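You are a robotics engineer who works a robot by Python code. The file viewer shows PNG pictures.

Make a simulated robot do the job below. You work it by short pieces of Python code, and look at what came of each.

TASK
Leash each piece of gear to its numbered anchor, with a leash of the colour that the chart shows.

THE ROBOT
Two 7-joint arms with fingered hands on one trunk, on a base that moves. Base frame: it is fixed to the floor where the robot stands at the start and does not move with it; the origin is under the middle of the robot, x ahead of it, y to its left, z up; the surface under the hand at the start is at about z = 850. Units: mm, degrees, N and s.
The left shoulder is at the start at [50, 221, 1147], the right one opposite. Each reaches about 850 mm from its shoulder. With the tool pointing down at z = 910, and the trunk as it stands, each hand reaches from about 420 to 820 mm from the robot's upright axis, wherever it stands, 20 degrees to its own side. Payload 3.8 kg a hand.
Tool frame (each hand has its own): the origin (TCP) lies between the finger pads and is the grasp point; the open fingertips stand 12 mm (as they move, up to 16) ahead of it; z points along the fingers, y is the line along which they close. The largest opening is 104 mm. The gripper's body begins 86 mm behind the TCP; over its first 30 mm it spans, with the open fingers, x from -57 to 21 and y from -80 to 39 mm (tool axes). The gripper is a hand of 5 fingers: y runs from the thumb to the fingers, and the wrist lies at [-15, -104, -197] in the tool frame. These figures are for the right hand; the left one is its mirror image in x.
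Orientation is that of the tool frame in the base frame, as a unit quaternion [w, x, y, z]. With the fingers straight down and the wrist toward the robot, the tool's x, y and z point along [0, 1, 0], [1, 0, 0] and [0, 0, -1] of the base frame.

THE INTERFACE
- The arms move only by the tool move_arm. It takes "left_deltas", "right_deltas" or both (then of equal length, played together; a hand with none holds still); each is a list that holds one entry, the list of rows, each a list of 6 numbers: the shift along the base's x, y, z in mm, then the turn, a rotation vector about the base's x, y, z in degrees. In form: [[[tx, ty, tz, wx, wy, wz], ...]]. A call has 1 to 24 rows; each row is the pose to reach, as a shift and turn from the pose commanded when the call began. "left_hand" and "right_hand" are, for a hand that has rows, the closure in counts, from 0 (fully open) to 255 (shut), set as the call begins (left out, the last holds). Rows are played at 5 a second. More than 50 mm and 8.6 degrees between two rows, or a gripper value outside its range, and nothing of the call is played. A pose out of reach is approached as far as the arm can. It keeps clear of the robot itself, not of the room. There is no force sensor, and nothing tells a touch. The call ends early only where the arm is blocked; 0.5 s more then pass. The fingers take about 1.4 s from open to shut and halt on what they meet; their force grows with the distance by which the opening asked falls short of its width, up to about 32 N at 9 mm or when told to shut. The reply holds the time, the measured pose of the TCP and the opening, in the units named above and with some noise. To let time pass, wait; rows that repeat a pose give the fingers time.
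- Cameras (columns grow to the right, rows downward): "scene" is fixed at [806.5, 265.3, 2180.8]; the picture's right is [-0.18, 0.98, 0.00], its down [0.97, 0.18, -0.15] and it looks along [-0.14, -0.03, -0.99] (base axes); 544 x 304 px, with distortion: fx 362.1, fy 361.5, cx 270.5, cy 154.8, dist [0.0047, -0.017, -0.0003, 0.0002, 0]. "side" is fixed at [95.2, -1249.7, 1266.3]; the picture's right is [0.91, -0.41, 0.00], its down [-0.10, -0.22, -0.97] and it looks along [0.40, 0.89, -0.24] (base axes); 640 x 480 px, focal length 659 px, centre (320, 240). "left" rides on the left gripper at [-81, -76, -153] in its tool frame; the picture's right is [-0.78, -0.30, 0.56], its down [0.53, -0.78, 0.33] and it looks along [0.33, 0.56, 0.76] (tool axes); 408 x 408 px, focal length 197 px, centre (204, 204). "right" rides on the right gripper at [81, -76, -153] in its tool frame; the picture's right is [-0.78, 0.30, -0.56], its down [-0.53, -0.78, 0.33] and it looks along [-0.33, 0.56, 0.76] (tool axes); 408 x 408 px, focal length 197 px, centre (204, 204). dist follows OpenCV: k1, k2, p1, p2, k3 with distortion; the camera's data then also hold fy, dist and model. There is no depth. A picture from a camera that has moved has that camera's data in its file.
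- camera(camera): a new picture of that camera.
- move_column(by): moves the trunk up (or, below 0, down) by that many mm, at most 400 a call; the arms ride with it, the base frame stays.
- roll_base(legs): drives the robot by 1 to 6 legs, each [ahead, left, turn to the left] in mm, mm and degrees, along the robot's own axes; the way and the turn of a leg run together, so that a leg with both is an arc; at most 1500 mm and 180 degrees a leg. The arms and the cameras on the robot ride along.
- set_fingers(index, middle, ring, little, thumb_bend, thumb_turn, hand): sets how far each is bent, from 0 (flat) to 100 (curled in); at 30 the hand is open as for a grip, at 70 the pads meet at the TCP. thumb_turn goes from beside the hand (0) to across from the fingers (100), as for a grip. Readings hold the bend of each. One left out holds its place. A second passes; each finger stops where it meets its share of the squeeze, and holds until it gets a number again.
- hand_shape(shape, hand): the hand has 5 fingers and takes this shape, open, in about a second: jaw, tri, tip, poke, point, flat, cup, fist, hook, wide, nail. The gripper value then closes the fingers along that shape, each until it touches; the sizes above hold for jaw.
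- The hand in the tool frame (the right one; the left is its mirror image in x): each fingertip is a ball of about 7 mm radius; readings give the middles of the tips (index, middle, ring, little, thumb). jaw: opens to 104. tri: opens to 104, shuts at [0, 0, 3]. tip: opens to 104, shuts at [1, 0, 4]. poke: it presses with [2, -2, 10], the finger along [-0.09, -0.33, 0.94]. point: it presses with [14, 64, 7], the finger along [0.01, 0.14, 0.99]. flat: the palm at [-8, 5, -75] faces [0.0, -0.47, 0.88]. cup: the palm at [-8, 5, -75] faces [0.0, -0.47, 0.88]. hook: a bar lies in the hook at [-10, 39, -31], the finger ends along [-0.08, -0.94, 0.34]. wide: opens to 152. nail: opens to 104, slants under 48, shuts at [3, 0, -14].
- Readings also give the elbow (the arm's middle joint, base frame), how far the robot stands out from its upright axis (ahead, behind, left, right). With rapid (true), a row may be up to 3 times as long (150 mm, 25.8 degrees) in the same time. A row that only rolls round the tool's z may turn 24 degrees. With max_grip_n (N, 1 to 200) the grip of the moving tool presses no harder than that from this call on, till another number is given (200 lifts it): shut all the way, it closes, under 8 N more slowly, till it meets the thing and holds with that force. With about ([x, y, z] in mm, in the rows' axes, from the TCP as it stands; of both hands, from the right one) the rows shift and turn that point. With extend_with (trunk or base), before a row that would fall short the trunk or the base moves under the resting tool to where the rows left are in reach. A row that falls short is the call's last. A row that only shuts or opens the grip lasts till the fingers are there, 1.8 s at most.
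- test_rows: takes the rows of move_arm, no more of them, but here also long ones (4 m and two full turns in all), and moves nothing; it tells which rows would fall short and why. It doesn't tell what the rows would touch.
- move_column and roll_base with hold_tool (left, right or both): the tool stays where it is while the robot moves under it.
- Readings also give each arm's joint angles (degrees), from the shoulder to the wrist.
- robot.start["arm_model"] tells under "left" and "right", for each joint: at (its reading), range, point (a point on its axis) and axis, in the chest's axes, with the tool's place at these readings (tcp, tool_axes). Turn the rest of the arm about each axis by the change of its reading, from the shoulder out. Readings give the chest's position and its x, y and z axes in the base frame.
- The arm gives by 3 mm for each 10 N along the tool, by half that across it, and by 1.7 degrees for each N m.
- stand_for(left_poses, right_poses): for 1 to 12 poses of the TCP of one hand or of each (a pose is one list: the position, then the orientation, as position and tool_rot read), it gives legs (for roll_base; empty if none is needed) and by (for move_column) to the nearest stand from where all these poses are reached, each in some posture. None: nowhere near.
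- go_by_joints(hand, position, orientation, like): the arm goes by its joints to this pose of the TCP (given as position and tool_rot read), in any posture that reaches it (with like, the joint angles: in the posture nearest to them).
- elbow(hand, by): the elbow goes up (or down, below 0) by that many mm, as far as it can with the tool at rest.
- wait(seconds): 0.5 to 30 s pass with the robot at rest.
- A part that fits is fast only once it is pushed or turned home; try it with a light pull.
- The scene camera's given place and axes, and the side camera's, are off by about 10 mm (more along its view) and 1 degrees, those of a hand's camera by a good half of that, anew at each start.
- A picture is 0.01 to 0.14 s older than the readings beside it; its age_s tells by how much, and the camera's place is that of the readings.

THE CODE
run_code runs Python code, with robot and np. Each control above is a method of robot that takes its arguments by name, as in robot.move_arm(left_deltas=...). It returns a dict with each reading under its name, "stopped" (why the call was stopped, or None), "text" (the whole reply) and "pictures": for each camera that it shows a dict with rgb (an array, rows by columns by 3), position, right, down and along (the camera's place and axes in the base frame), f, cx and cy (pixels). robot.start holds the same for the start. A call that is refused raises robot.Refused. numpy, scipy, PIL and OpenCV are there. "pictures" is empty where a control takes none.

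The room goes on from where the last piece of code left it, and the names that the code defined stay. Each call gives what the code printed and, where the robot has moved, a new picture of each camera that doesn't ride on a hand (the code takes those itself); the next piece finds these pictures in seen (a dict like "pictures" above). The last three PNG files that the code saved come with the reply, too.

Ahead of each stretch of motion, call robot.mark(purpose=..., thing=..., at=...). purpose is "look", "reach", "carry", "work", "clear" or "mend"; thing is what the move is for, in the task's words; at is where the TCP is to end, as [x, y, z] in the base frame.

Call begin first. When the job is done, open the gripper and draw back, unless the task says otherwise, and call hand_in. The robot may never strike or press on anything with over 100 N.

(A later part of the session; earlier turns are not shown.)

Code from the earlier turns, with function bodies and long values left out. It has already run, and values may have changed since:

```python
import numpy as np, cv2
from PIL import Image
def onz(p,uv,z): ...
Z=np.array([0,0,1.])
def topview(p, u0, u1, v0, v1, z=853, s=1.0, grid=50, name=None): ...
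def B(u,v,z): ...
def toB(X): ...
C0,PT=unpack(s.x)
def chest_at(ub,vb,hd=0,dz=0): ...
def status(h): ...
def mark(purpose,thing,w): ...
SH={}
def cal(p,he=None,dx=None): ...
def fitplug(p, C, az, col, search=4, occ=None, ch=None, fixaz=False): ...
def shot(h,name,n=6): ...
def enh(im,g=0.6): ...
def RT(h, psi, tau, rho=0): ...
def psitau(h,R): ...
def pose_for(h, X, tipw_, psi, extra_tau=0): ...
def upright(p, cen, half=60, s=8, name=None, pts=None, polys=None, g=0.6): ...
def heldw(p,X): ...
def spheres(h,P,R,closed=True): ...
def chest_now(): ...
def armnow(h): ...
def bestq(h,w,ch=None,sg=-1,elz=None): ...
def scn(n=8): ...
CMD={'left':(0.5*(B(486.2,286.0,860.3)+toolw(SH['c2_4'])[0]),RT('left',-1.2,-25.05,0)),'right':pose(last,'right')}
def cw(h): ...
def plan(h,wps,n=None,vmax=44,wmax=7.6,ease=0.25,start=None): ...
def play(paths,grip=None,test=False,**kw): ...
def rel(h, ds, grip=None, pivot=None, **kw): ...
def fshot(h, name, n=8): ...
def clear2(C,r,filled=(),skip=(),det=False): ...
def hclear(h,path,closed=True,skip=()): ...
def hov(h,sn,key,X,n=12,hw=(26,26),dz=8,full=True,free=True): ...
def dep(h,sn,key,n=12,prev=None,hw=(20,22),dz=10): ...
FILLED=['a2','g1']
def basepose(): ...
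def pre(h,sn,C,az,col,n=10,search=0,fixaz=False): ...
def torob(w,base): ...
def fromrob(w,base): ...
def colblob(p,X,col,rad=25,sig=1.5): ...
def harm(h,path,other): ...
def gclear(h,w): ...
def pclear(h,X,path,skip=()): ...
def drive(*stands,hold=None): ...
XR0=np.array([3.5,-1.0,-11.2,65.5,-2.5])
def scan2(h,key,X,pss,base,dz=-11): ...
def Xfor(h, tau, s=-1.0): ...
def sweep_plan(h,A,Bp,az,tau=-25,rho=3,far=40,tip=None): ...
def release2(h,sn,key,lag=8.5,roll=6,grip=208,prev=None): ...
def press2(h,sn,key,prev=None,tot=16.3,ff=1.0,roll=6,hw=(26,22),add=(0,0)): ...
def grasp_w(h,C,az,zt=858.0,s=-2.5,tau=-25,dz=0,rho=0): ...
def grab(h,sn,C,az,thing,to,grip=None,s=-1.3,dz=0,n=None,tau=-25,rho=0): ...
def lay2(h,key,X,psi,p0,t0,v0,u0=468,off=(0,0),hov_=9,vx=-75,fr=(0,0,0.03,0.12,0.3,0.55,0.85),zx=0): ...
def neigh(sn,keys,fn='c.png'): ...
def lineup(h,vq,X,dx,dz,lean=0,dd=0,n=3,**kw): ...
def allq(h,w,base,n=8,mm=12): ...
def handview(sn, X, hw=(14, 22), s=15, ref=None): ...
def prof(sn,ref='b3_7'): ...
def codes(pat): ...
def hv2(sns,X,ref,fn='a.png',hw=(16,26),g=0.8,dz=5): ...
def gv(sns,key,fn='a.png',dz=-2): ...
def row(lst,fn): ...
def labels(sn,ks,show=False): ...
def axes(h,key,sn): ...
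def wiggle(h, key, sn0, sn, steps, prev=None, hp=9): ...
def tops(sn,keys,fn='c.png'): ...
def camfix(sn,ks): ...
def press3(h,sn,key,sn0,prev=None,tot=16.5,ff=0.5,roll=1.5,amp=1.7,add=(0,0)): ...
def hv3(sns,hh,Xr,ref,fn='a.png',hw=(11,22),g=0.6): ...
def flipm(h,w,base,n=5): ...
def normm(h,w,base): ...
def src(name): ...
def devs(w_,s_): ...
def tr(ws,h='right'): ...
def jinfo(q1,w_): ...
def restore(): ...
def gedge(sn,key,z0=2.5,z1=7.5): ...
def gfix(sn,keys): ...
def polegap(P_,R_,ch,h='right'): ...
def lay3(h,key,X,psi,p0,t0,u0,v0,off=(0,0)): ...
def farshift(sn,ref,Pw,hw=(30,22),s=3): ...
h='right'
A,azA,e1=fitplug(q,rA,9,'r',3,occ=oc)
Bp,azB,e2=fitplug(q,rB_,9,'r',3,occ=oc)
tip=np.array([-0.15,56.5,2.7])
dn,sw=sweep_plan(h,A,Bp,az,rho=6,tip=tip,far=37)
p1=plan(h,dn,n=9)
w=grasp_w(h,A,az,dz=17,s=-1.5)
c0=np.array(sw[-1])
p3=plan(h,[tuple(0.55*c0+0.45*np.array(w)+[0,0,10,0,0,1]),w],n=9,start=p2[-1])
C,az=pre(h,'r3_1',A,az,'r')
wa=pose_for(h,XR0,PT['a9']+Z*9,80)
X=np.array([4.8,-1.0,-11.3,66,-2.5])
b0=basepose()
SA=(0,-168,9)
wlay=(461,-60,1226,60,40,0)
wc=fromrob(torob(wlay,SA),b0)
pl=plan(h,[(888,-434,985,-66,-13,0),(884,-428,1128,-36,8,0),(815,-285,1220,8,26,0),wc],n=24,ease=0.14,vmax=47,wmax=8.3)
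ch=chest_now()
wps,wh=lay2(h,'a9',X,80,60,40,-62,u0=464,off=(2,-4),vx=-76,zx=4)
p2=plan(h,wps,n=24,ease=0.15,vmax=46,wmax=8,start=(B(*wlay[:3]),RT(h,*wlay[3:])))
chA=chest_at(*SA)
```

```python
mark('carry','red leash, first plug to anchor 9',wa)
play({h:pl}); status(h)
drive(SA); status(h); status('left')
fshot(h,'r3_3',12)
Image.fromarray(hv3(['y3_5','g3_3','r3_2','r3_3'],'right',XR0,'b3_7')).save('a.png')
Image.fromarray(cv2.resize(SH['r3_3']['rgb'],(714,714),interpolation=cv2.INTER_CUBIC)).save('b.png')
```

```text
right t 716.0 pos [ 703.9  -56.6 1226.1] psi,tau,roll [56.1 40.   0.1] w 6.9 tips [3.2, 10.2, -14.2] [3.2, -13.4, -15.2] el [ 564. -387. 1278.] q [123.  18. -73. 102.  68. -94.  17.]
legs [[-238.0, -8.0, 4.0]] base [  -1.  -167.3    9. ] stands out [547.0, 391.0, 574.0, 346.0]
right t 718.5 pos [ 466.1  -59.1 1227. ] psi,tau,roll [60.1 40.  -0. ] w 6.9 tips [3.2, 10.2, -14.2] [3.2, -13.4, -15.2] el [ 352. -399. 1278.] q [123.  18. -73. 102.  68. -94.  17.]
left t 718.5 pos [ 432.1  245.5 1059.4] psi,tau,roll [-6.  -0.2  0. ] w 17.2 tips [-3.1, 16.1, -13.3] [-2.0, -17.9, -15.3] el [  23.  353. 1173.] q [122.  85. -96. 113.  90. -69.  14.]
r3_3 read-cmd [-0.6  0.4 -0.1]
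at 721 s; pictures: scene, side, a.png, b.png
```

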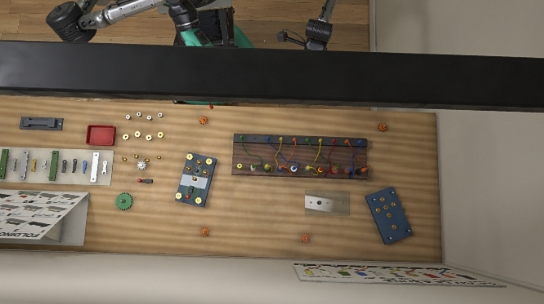

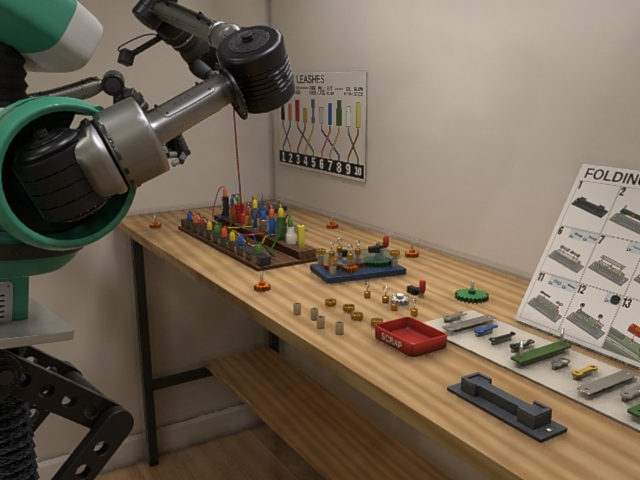

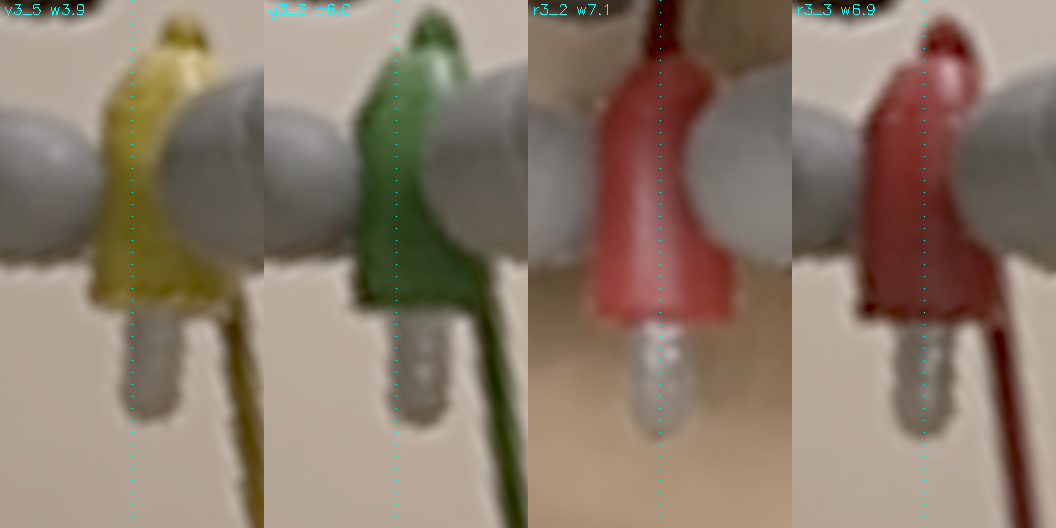

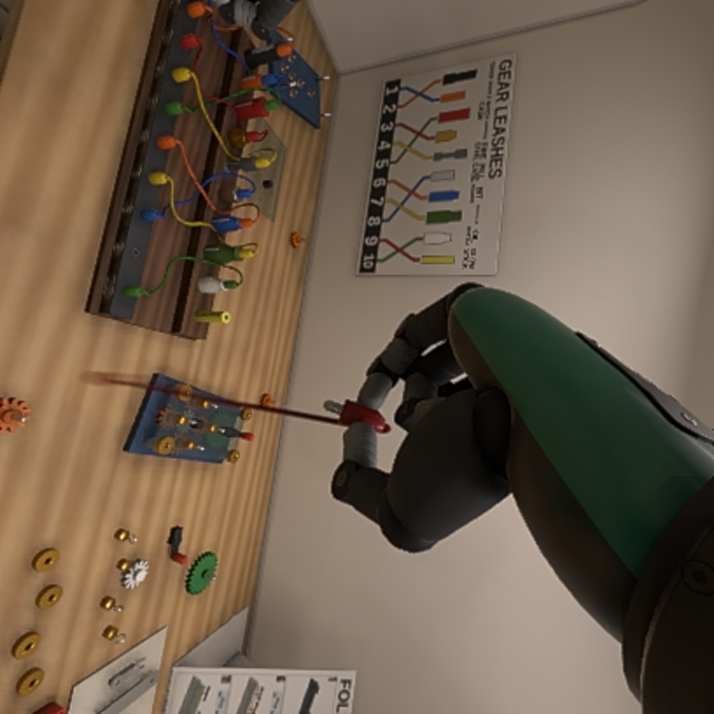

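```python
G=CMD[h][0]-Z*238
for i in range(6):
    p=shot(h,'tmp',1); q=cal(p); uv=colblob(q,G,'r',25); print(np.round(uv,1),toB(onz(q,uv,G[2])-CMD[h][0]).round())
Image.fromarray(cv2.resize(p['rgb'],(714,714),interpolation=cv2.INTER_CUBIC)).save('b.png')
```

```text
[ 47.6 216.5] [   9.   -2. -238.]
[ 47.7 216.4] [   9.   -2. -238.]
[ 47.7 216.5] [   9.   -2. -238.]
[ 47.7 216.5] [   9.   -2. -238.]
[ 47.8 216.5] [  10.   -2. -238.]
[ 47.7 216.5] [   9.   -2. -238.]
at 722 s; pictures: b.png
```

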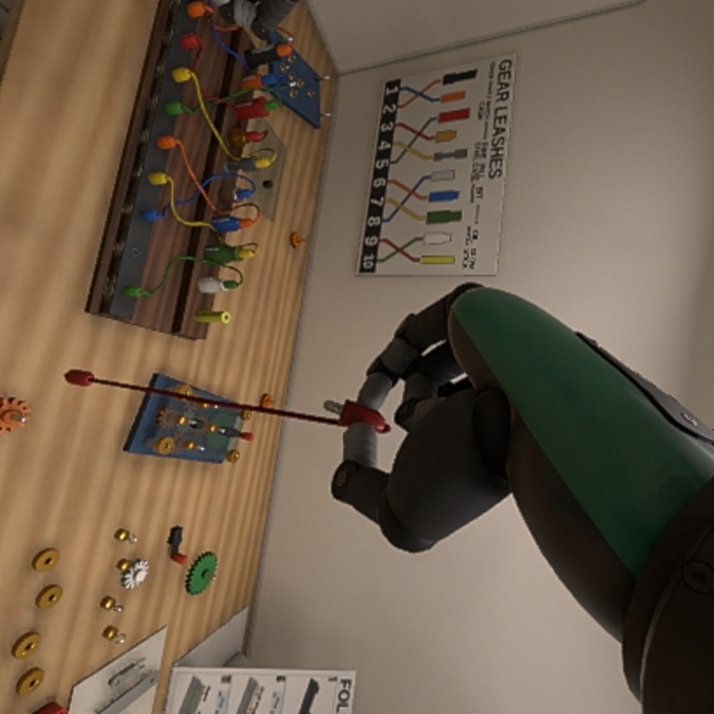

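```python
X=np.array([4.9,-1.0,-13.0,68,-3.]); h='right'
wps,wh=lay2(h,'a9',X,80,60,40,-60,u0=465,off=(8,-2),vx=-76,zx=4); p2=plan(h,wps,n=24,ease=0.15,vmax=46,wmax=8); print(len(p2),hclear(h,p2),pclear(h,X,p2),min(harm(h,p2,armnow('left'))))
w1=pose_for(h,X,PT['a9']-Z*18,80); w2=pose_for(h,X,PT['a9']-Z*9,80); print(clear2(*spheres(h,B(*w2[:3]),RT(h,*w2[3:])),FILLED,(),True))
assert len(p2)<=24 and play({h:p2},test=True) and play({h:p2[:-1]+[(B(*w1[:3]),RT(h,*w1[3:]))]},test=True) and min(hclear(h,p2))>=1
mark('carry','red leash, first plug to anchor 9',wh)
play({h:p2}); status(h)
vq=hov(h,'r3_4','a9',X,dz=14)
Image.fromarray(hv3(['y3_6','g3_4','r3_3','r3_4'],'right',XR0,'b3_7')).save('c.png')
```

```text
24 [335. 327. 310. 289. 268. 246. 225. 211. 199. 187. 171. 147. 123. 101.  82.  66.  55.  47.  37.  24.  11.   3.   2.   2.] [331, 324, 308, 285, 262, 239, 219, 213, 199, 186, 170, 146, 121, 98, 77, 58, 44, 34, 25, 29, 34, 18, 9, 8] 107
(np.float64(0.9), 21, [562.0, 42.0, 905.0, 6.0], np.float64(0.4))
24 rows: every row is in reach
24 rows: every row is in reach
right t 727.2 pos [575.1  88.9 907.9] psi,tau,roll [79.8 67.8 -3.2] w 5.1 tips [3.7, 7.4, -12.6] [2.1, -12.8, -14.6] el [ 363. -299. 1098.] q [  89.   -2. -108.   79.    2.  -59.   29.]
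r3_4 read-cmd [-1.3 -0.1  0.4]
tip-hole [-0.42  0.03  9.13] w 5.1 [3.7, 7.4, -12.6] [2.1, -12.8, -14.6]
at 727 s; pictures: scene, side, a.png, b.png, c.png
```

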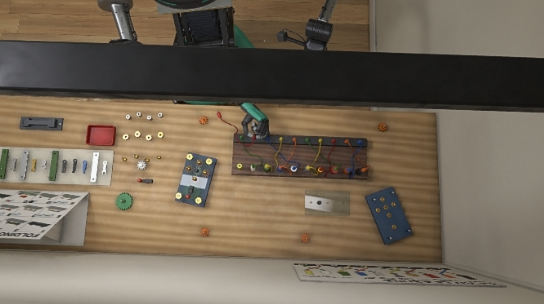

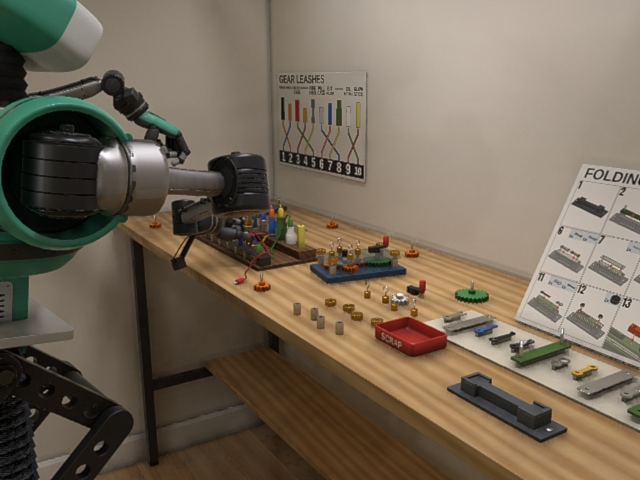

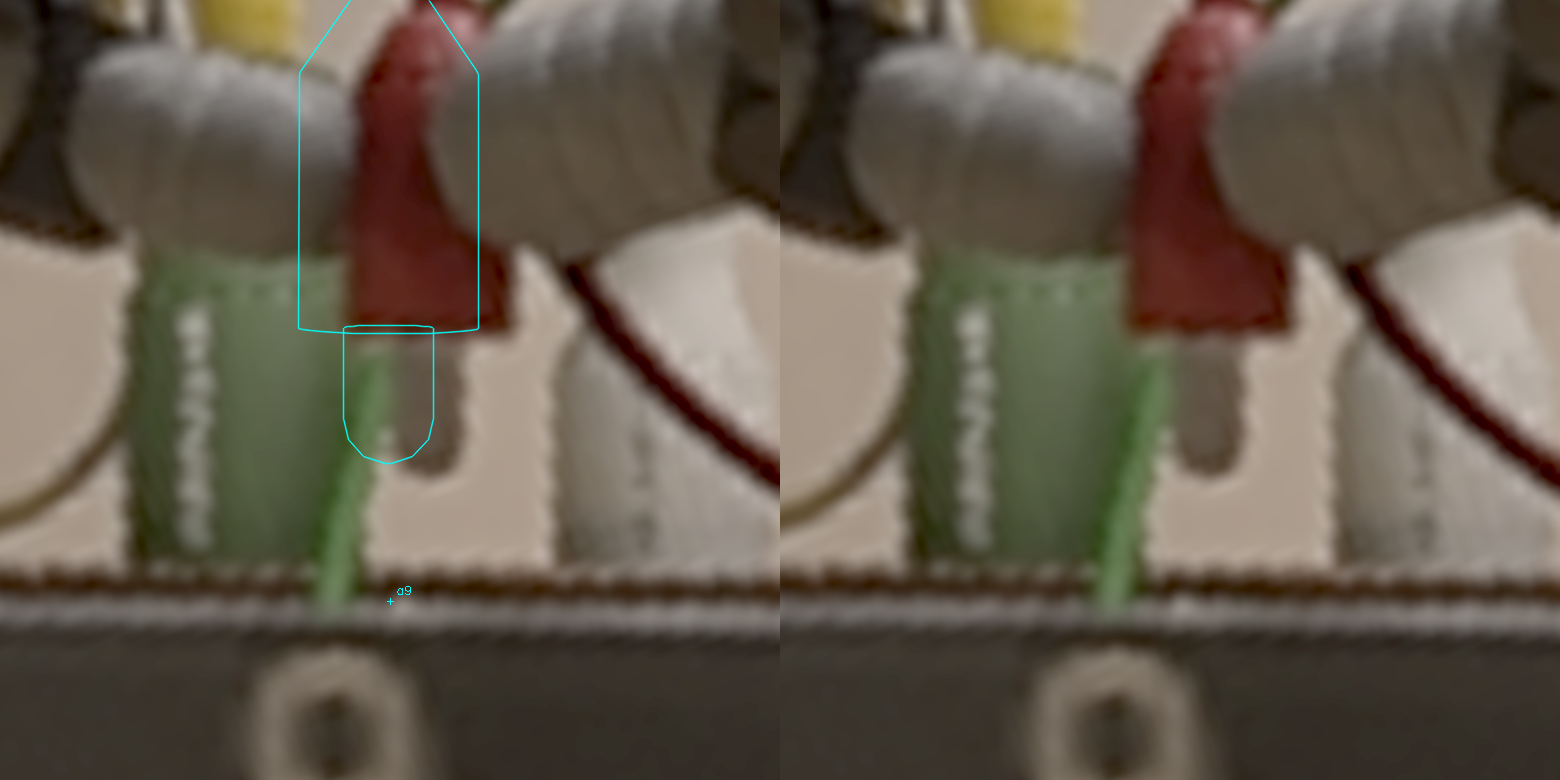

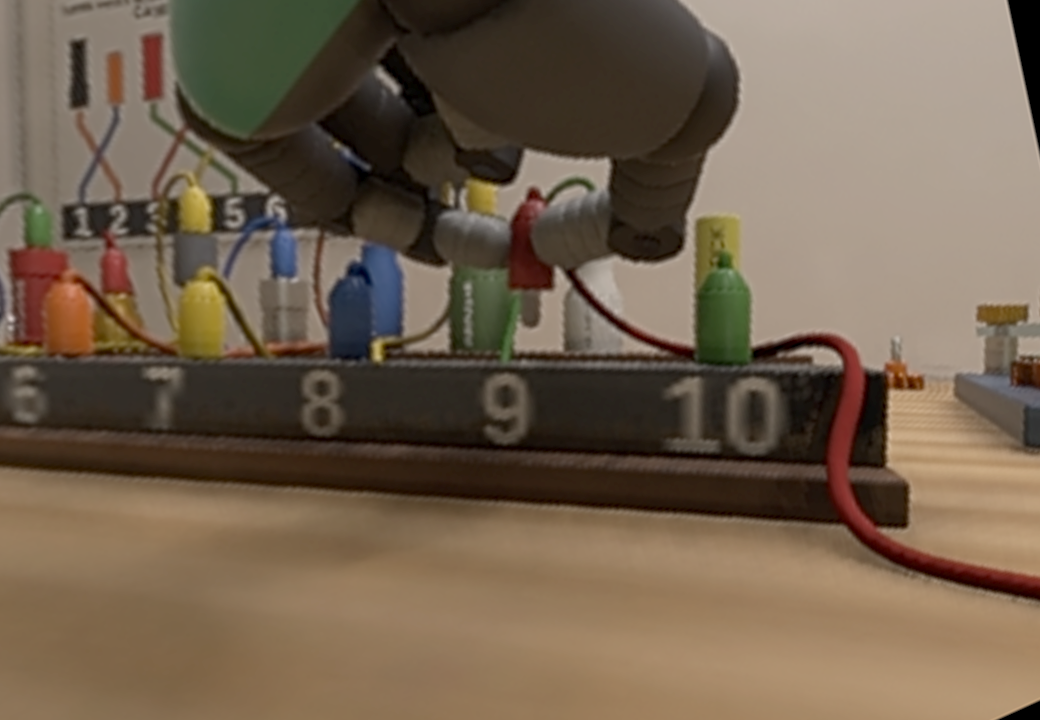

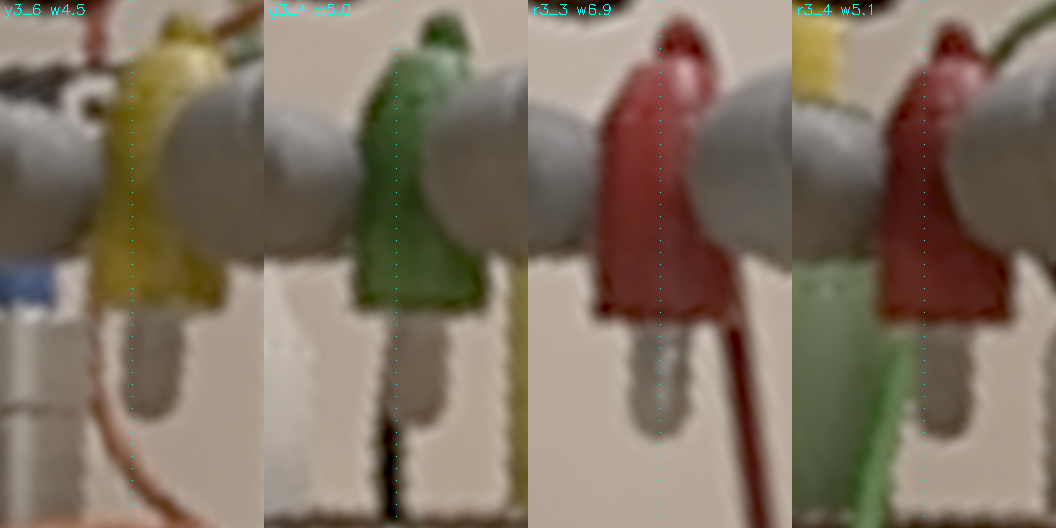

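```python
d_=camfix('r3_4',range(6,10)); print(labels('r3_4',range(6,11))[0],'cam',toB(cal(SH['r3_4'])['position']).round(1))
neigh('r3_4',['a6','a7','a8','a10'])
p=SH['r3_4']; a_b,r_b=axes(h,'a9','r3_4'); F,dd_=heldw(p,XR0); e=toB(F+10.3*dd_-PT['a9']); print(e.round(2),'depth %.2f right %.2f'%(e@a_b,e@r_b),a_b)
pL=shot('left','r3_4L',24); Image.fromarray(upright(cal(pL),PT['a9']+Z*10,(70,45),8,None,{k:PT[k] for k in('a8','a9','a10')},None,g=0.7)[0]).save('a.png')
S=scn(24); topview(S,420,720,-160,200,z=857,s=2.6,name='b.png');
```

```text
r3_4 labels [-1.1 -0.9 -0.4 -0.1] true-est [-1.1 -0.2  0. ]
{6: np.float64(-0.82), 7: np.float64(-1.18), 8: np.float64(-0.36), 9: np.float64(-0.54), 10: np.float64(-0.91)} cam [398.7  45.6 887.9]
view az [49, 41, 30, -1]
[ 2.59 -0.36  8.47] depth 2.40 right 1.04 [ 0.96  0.26 -0.  ]
at 727 s; pictures: c.png, a.png, b.png
```

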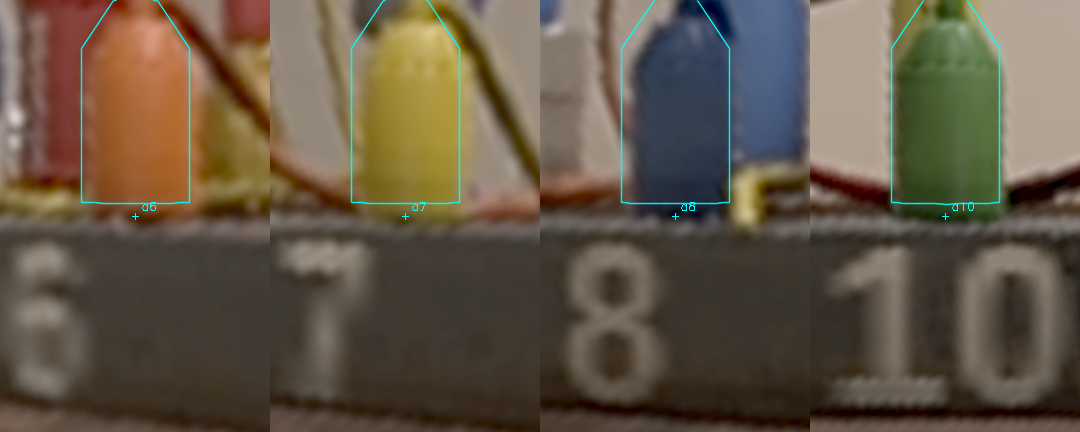

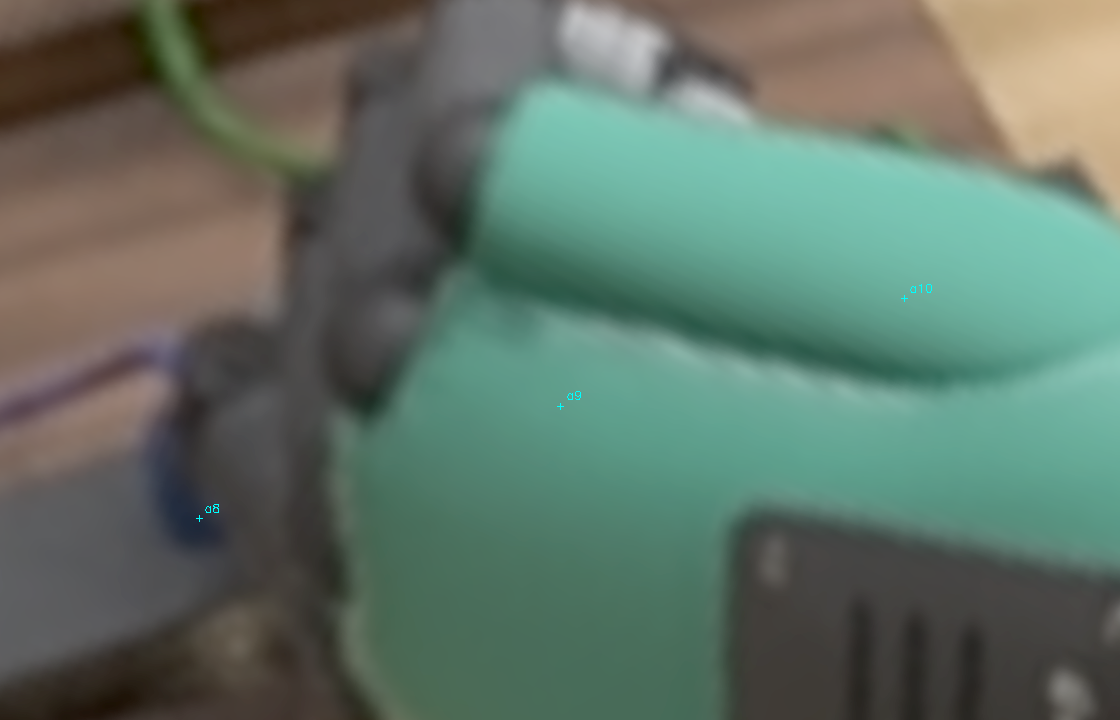

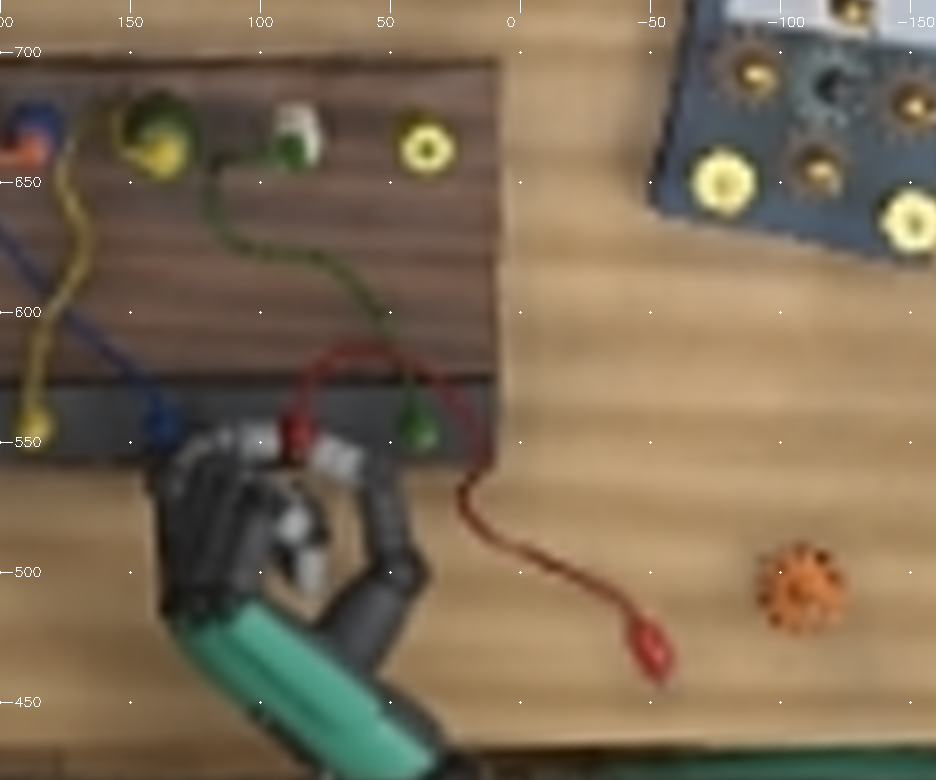

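```python
X=np.array([4.8,-1.0,-10.4,68,-3.])
mark('work','red leash, plug into anchor 9',pose_for(h,X,PT['a9']-Z*9,80))
lineup(h,vq,X,-1.8,-11.4,-1,-1.5,n=4,grip=255,max_grip_n=8)
im=dep(h,'r3_5','a9',hw=(26,22)); d2=camfix('r3_5',range(6,10))
Image.fromarray(hv3(['r3_4','r3_5'],'right',XR0,'b3_7')).save('c.png')
```

```text
r3_5 lag(read-cmd) [-2.6 -0.   0.6] w 5.2 [3.0, 9.1, -13.1] [2.1, -12.8, -14.6]
r3_5 labels [0.8 0.7 0.8 0.6] true-est [ 0.1 -0.7  0. ]
at 728 s; pictures: scene, side, a.png, c.png
```

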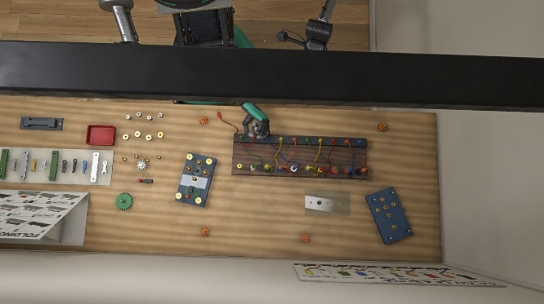

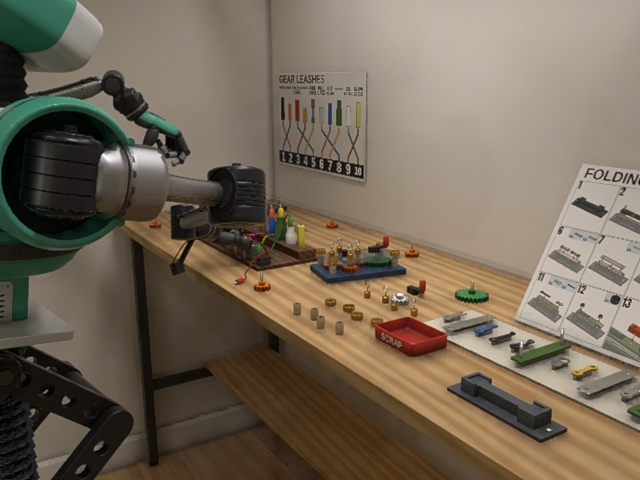

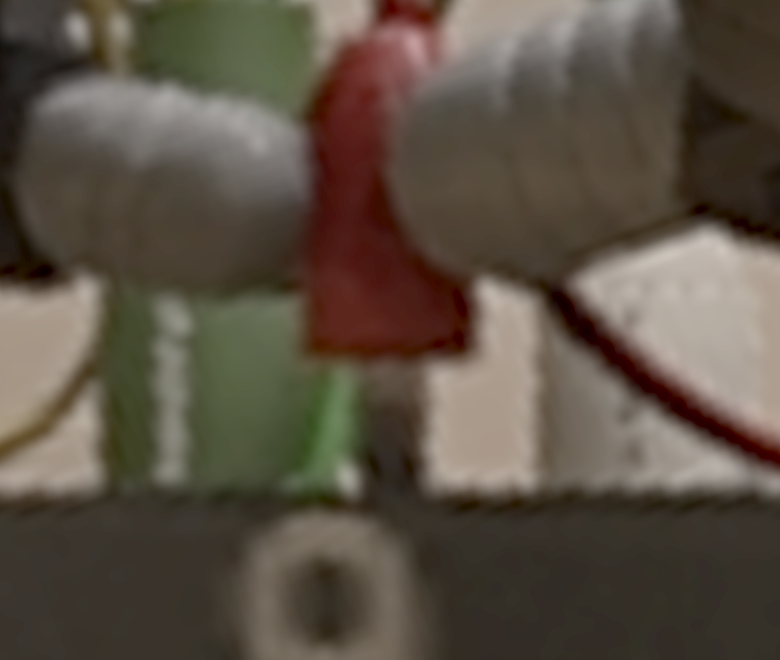

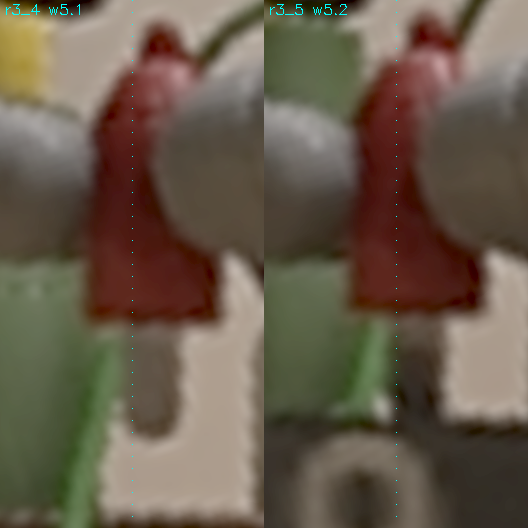

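```python
F,dd_=heldw(SH['r3_5'],XR0); e=toB(F+9.5*dd_-PT['a9'])+d2; print('depth %.2f'%(e@a_b))
sh=a_b*1.3-r_b*0.2
mark('mend','red leash plug into anchor 9',np.array(cw(h)[:3])+sh-[0,0,0.4])
rel(h,[tuple(sh*0.3+Z*2.4),tuple(sh+Z*2.2),tuple(sh+Z*0.8),tuple(sh-Z*0.5)],grip=255,max_grip_n=8)
im=dep(h,'r3_6','a9',prev=im,hw=(26,22)); d2=camfix('r3_6',range(6,10)); F,dd_=heldw(SH['r3_6'],XR0); e=toB(F+9.5*dd_-PT['a9'])+d2; print('depth %.2f'%(e@a_b))
Image.fromarray(hv3(['r3_4','r3_5','r3_6'],'right',XR0,'b3_7')).save('c.png')
```

```text
depth -1.81
r3_6 lag(read-cmd) [-1.1 -0.1  1. ] w 5.1 [4.5, 8.0, -12.1] [2.1, -12.8, -14.6]
r3_6 labels [-0.8 -0.7 -0.1 -0. ] true-est [-0.9 -0.3  0. ]
depth 0.03
at 730 s; pictures: scene, side, a.png, c.png
```

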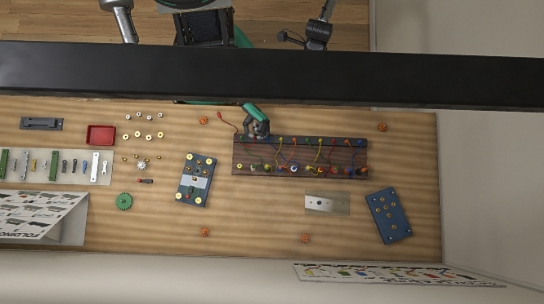

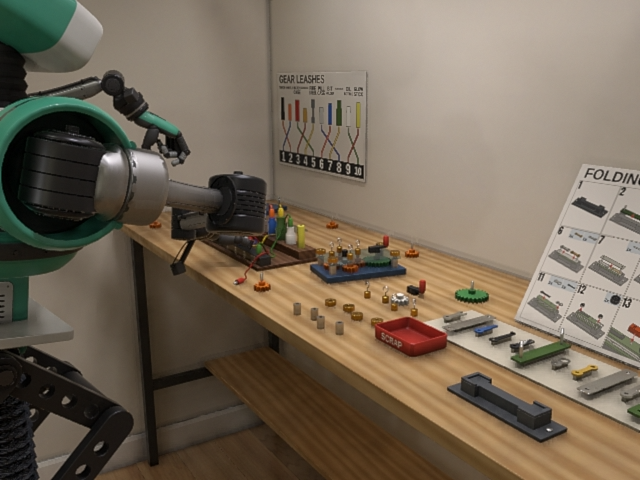

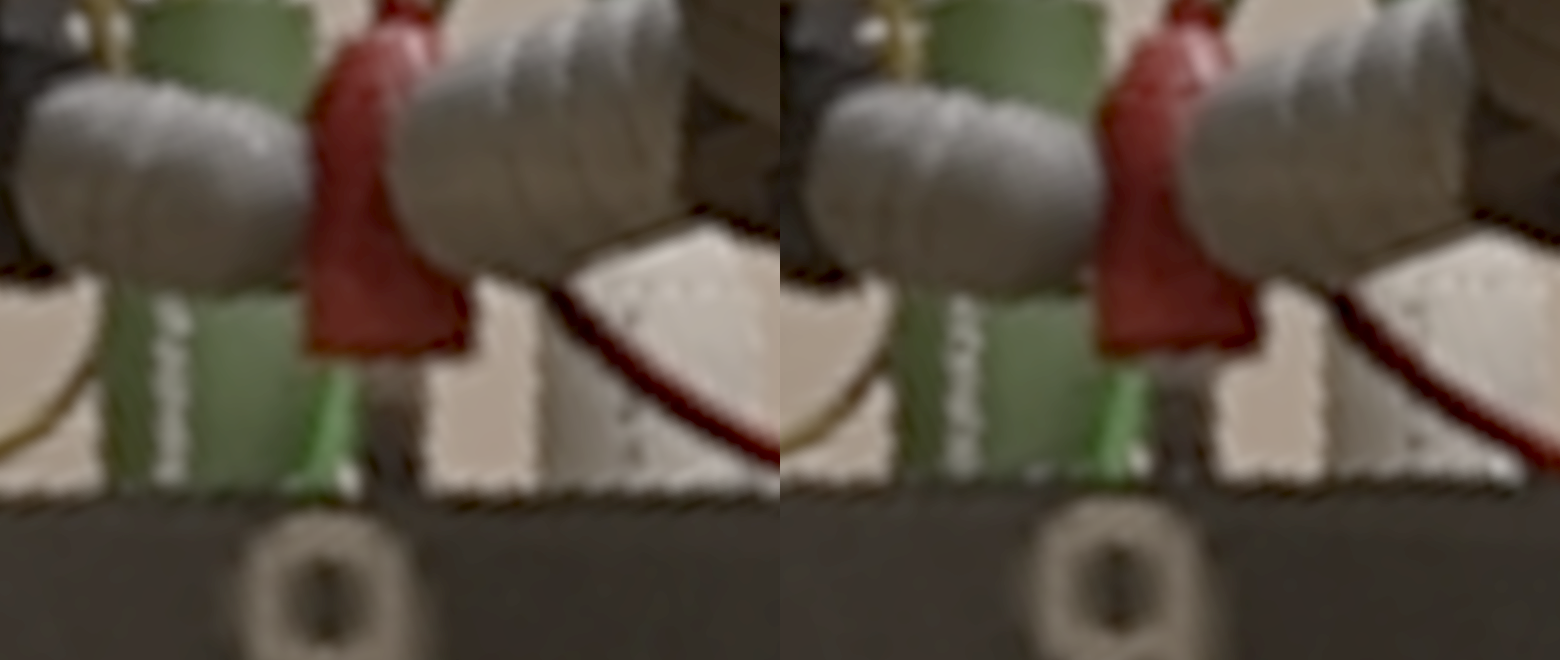

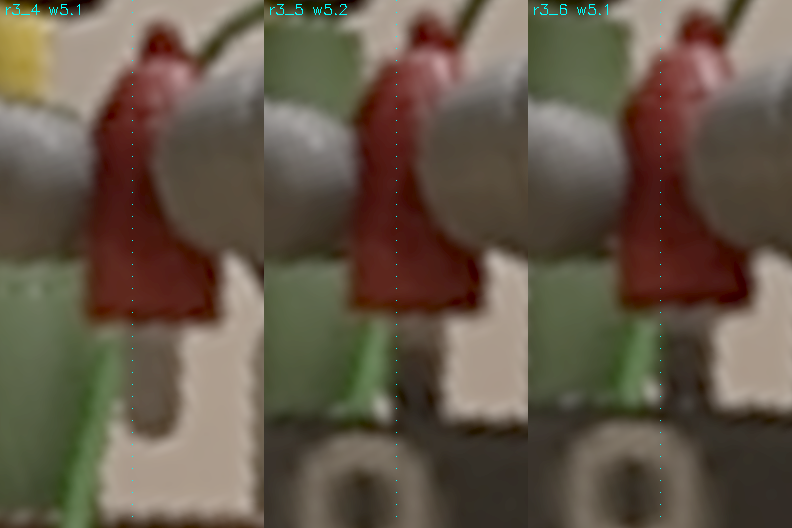

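```python
mark('work','red leash, press plug home in anchor 9',np.array(cw(h)[:3])-[0,0,16])
im=press2(h,'r3_7','a9',prev=im,tot=16.0,ff=0.8,roll=2,add=(0,0)); tops('r3_7',('a7','a8','a9','a10')); status(h)
```

```text
r3_7 lag(read-cmd) [-2.9 -0.9  7.5] w 2.2 [4.4, 7.2, -11.9] [0.8, -12.0, -15.0]
camera below top 16.4 roll -4.2
right t 731.5 pos [574.2  89.4 887.1] psi,tau,roll [79.9 68.6 -4. ] w 2.2 tips [4.4, 7.2, -11.9] [0.8, -12.0, -15.0] el [ 354. -301. 1059.] q [  81.   -1. -103.   76.   -6.  -58.   26.]
at 732 s; pictures: scene, side, a.png, c.png
```

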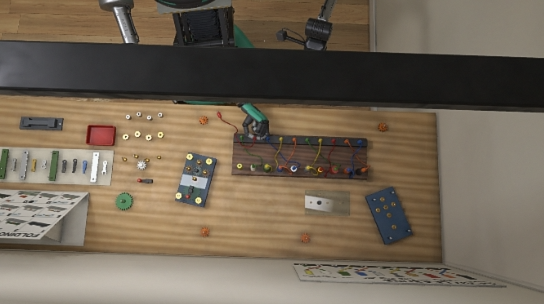

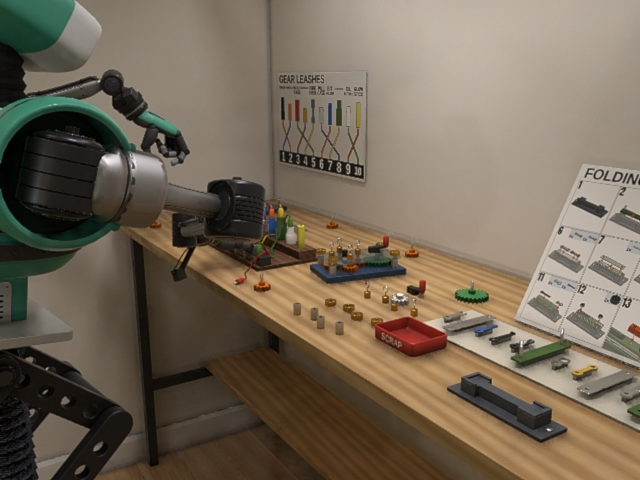

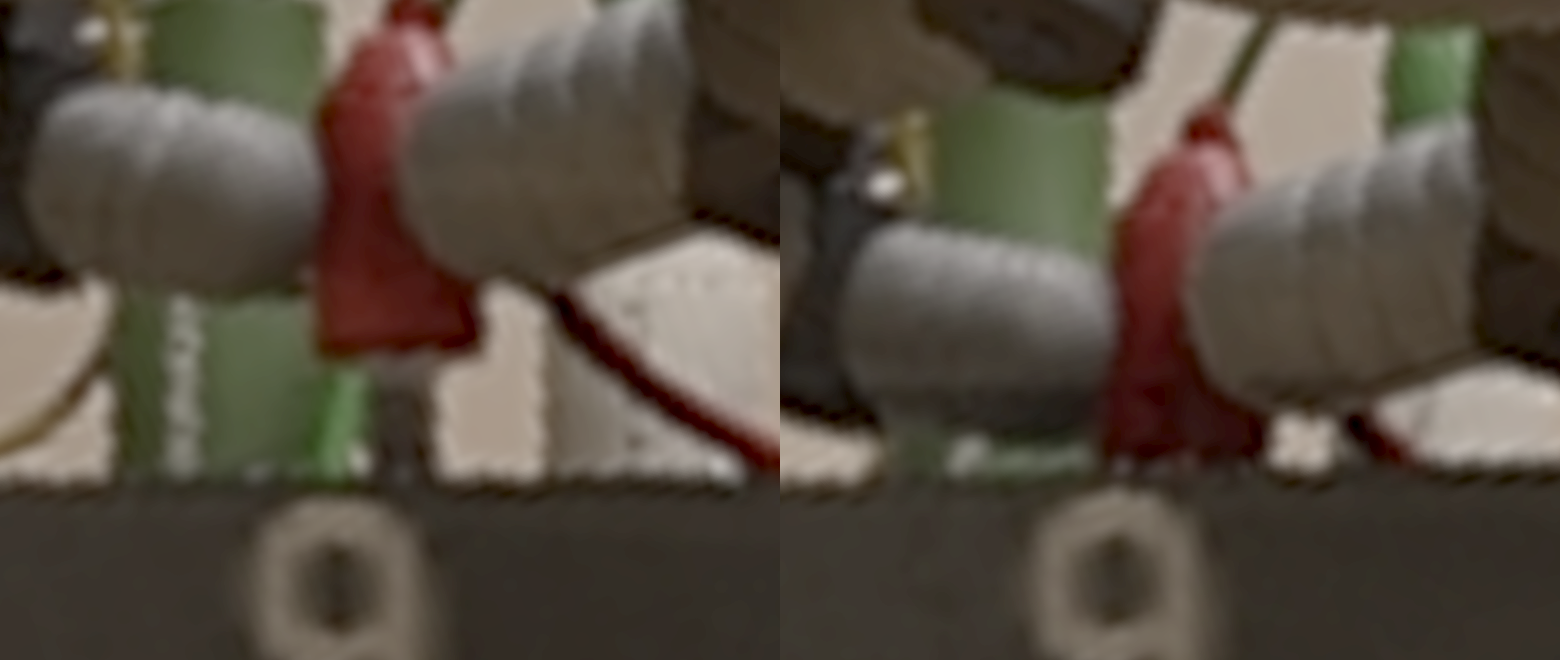

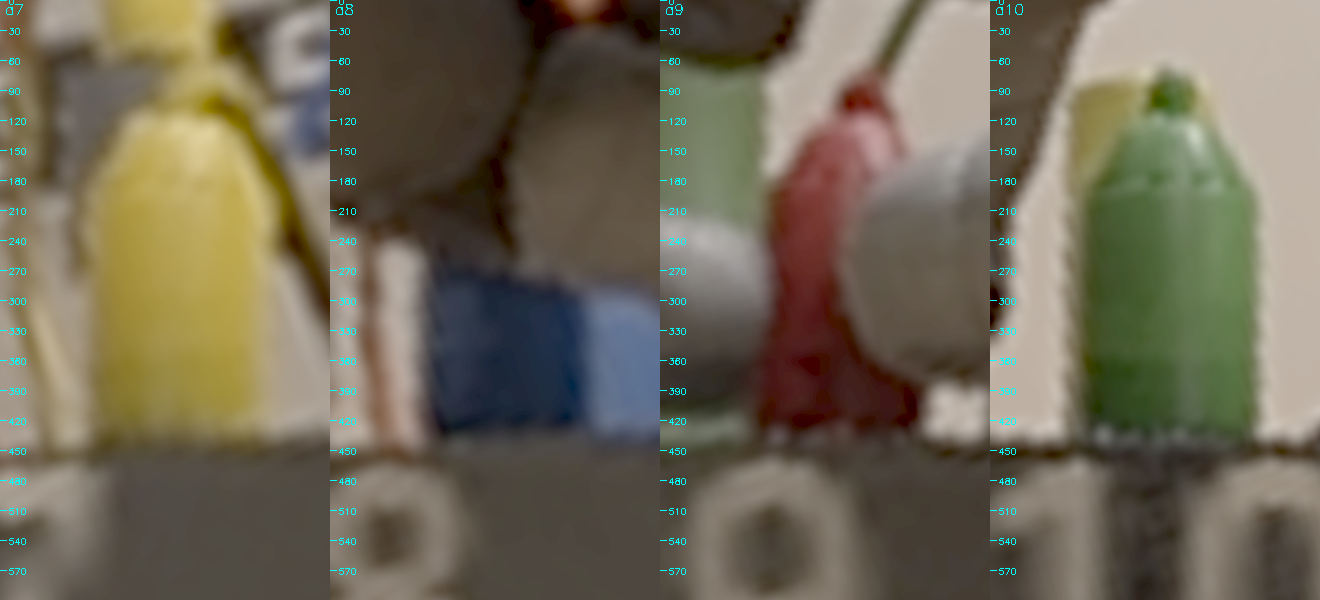

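```python
mark('clear','red leash plug in anchor 9',np.array(cw(h)[:3])+[0,0,8.5])
im=release2(h,'r3_8','a9',lag=8.5,roll=2,grip=224,prev=im); status(h)
S=scn(32); C,az,e=fitplug(S,B(470,-51,857),-155,'r',3); print(toB(C).round(1),round(az,1),e); b0=basepose()
Image.fromarray(enh(topview(S,420,620,-160,100,z=857,s=4),0.8)).save('b.png')
for t in (-25,-28,-31):
  for da in(0,5):
    w=grasp_w('left',C,az+da,s=-2.5,tau=t); b=bestq('left',w); print(t,np.round(w,1),gclear('left',w),None if b is None else (b[0].round(),round(b[1])))
scan2('left','g10',Xfor('left',-28,-2.5),(-10,-20,-30,-40),tuple(b0),dz=-9.5)
```

```text
r3_8 lag(read-cmd) [-2.2  0.1 -0.5] w 12.4 [3.2, 12.9, -12.9] [0.6, -14.6, -15.4]
right t 733.5 pos [572.8  90.6 887. ] psi,tau,roll [80.1 68.3 -1.9] w 12.4 tips [3.2, 12.9, -12.9] [0.6, -14.6, -15.4] el [ 354. -301. 1064.] q [  82.   -2. -102.   77.   -4.  -59.   23.]
[468.8 -48.9 857. ] -156.0 0.011233325150605787
-25 [467.4 -49.9 844.3 -66.  -25.    0. ] (np.float64(4.9), 26, [499.0, -87.0, 883.0]) (array([ 68.,  34., -68.,  79., 106., -72., -33.]), 43)
-25 [467.5 -50.  844.3 -61.  -25.    0. ] (np.float64(7.3), 26, [502.0, -84.0, 883.0]) (array([ 68.,  37., -69.,  83., 105., -68., -28.]), 47)
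-28 [466.8 -50.2 844.5 -66.  -28.    0. ] (np.float64(5.7), 26, [500.0, -87.0, 883.0]) (array([ 68.,  33., -67.,  77., 108., -74., -33.]), 41)
-28 [466.9 -50.3 844.5 -61.  -28.    0. ] (np.float64(6.9), 26, [503.0, -84.0, 883.0]) (array([ 67.,  36., -67.,  80., 107., -70., -29.]), 45)
-31 [466.1 -50.4 844.8 -66.  -31.    0. ] (np.float64(6.0), 25, [496.0, -79.0, 879.0]) (array([ 67.,  31., -66.,  74., 109., -77., -34.]), 38)
-31 [466.3 -50.7 844.8 -61.  -31.    0. ] (np.float64(6.5), 26, [505.0, -83.0, 882.0]) (array([ 66.,  34., -66.,  78., 109., -72., -29.]), 43)
-10 [36.4, 20.0, [673.0, 90.0, 944.0, 6.0], 34.9] ([77, 8, -75, 64, -2, -84, 15], 31, [286, 114, 1049]) cam [ 563. -111.  940.]
-20 [34.3, 20.0, [673.0, 90.0, 944.0, 6.0], 39.0] ([74, 15, -72, 74, -3, -77, 9], 38, [272, 148, 1036]) cam [538. -90. 940.]
-30 [29.5, 21.0, [673.0, 90.0, 944.0, 6.0], 40.1] ([73, 22, -73, 81, 1, -69, 6], 45, [258, 180, 1037]) cam [517. -65. 940.]
-40 [23.8, 21.0, [673.0, 90.0, 944.0, 6.0], 42.2] ([73, 28, -73, 87, 5, -59, 1], 51, [243, 207, 1038]) cam [501. -36. 940.]
at 733 s; pictures: scene, side, a.png, b.png
```

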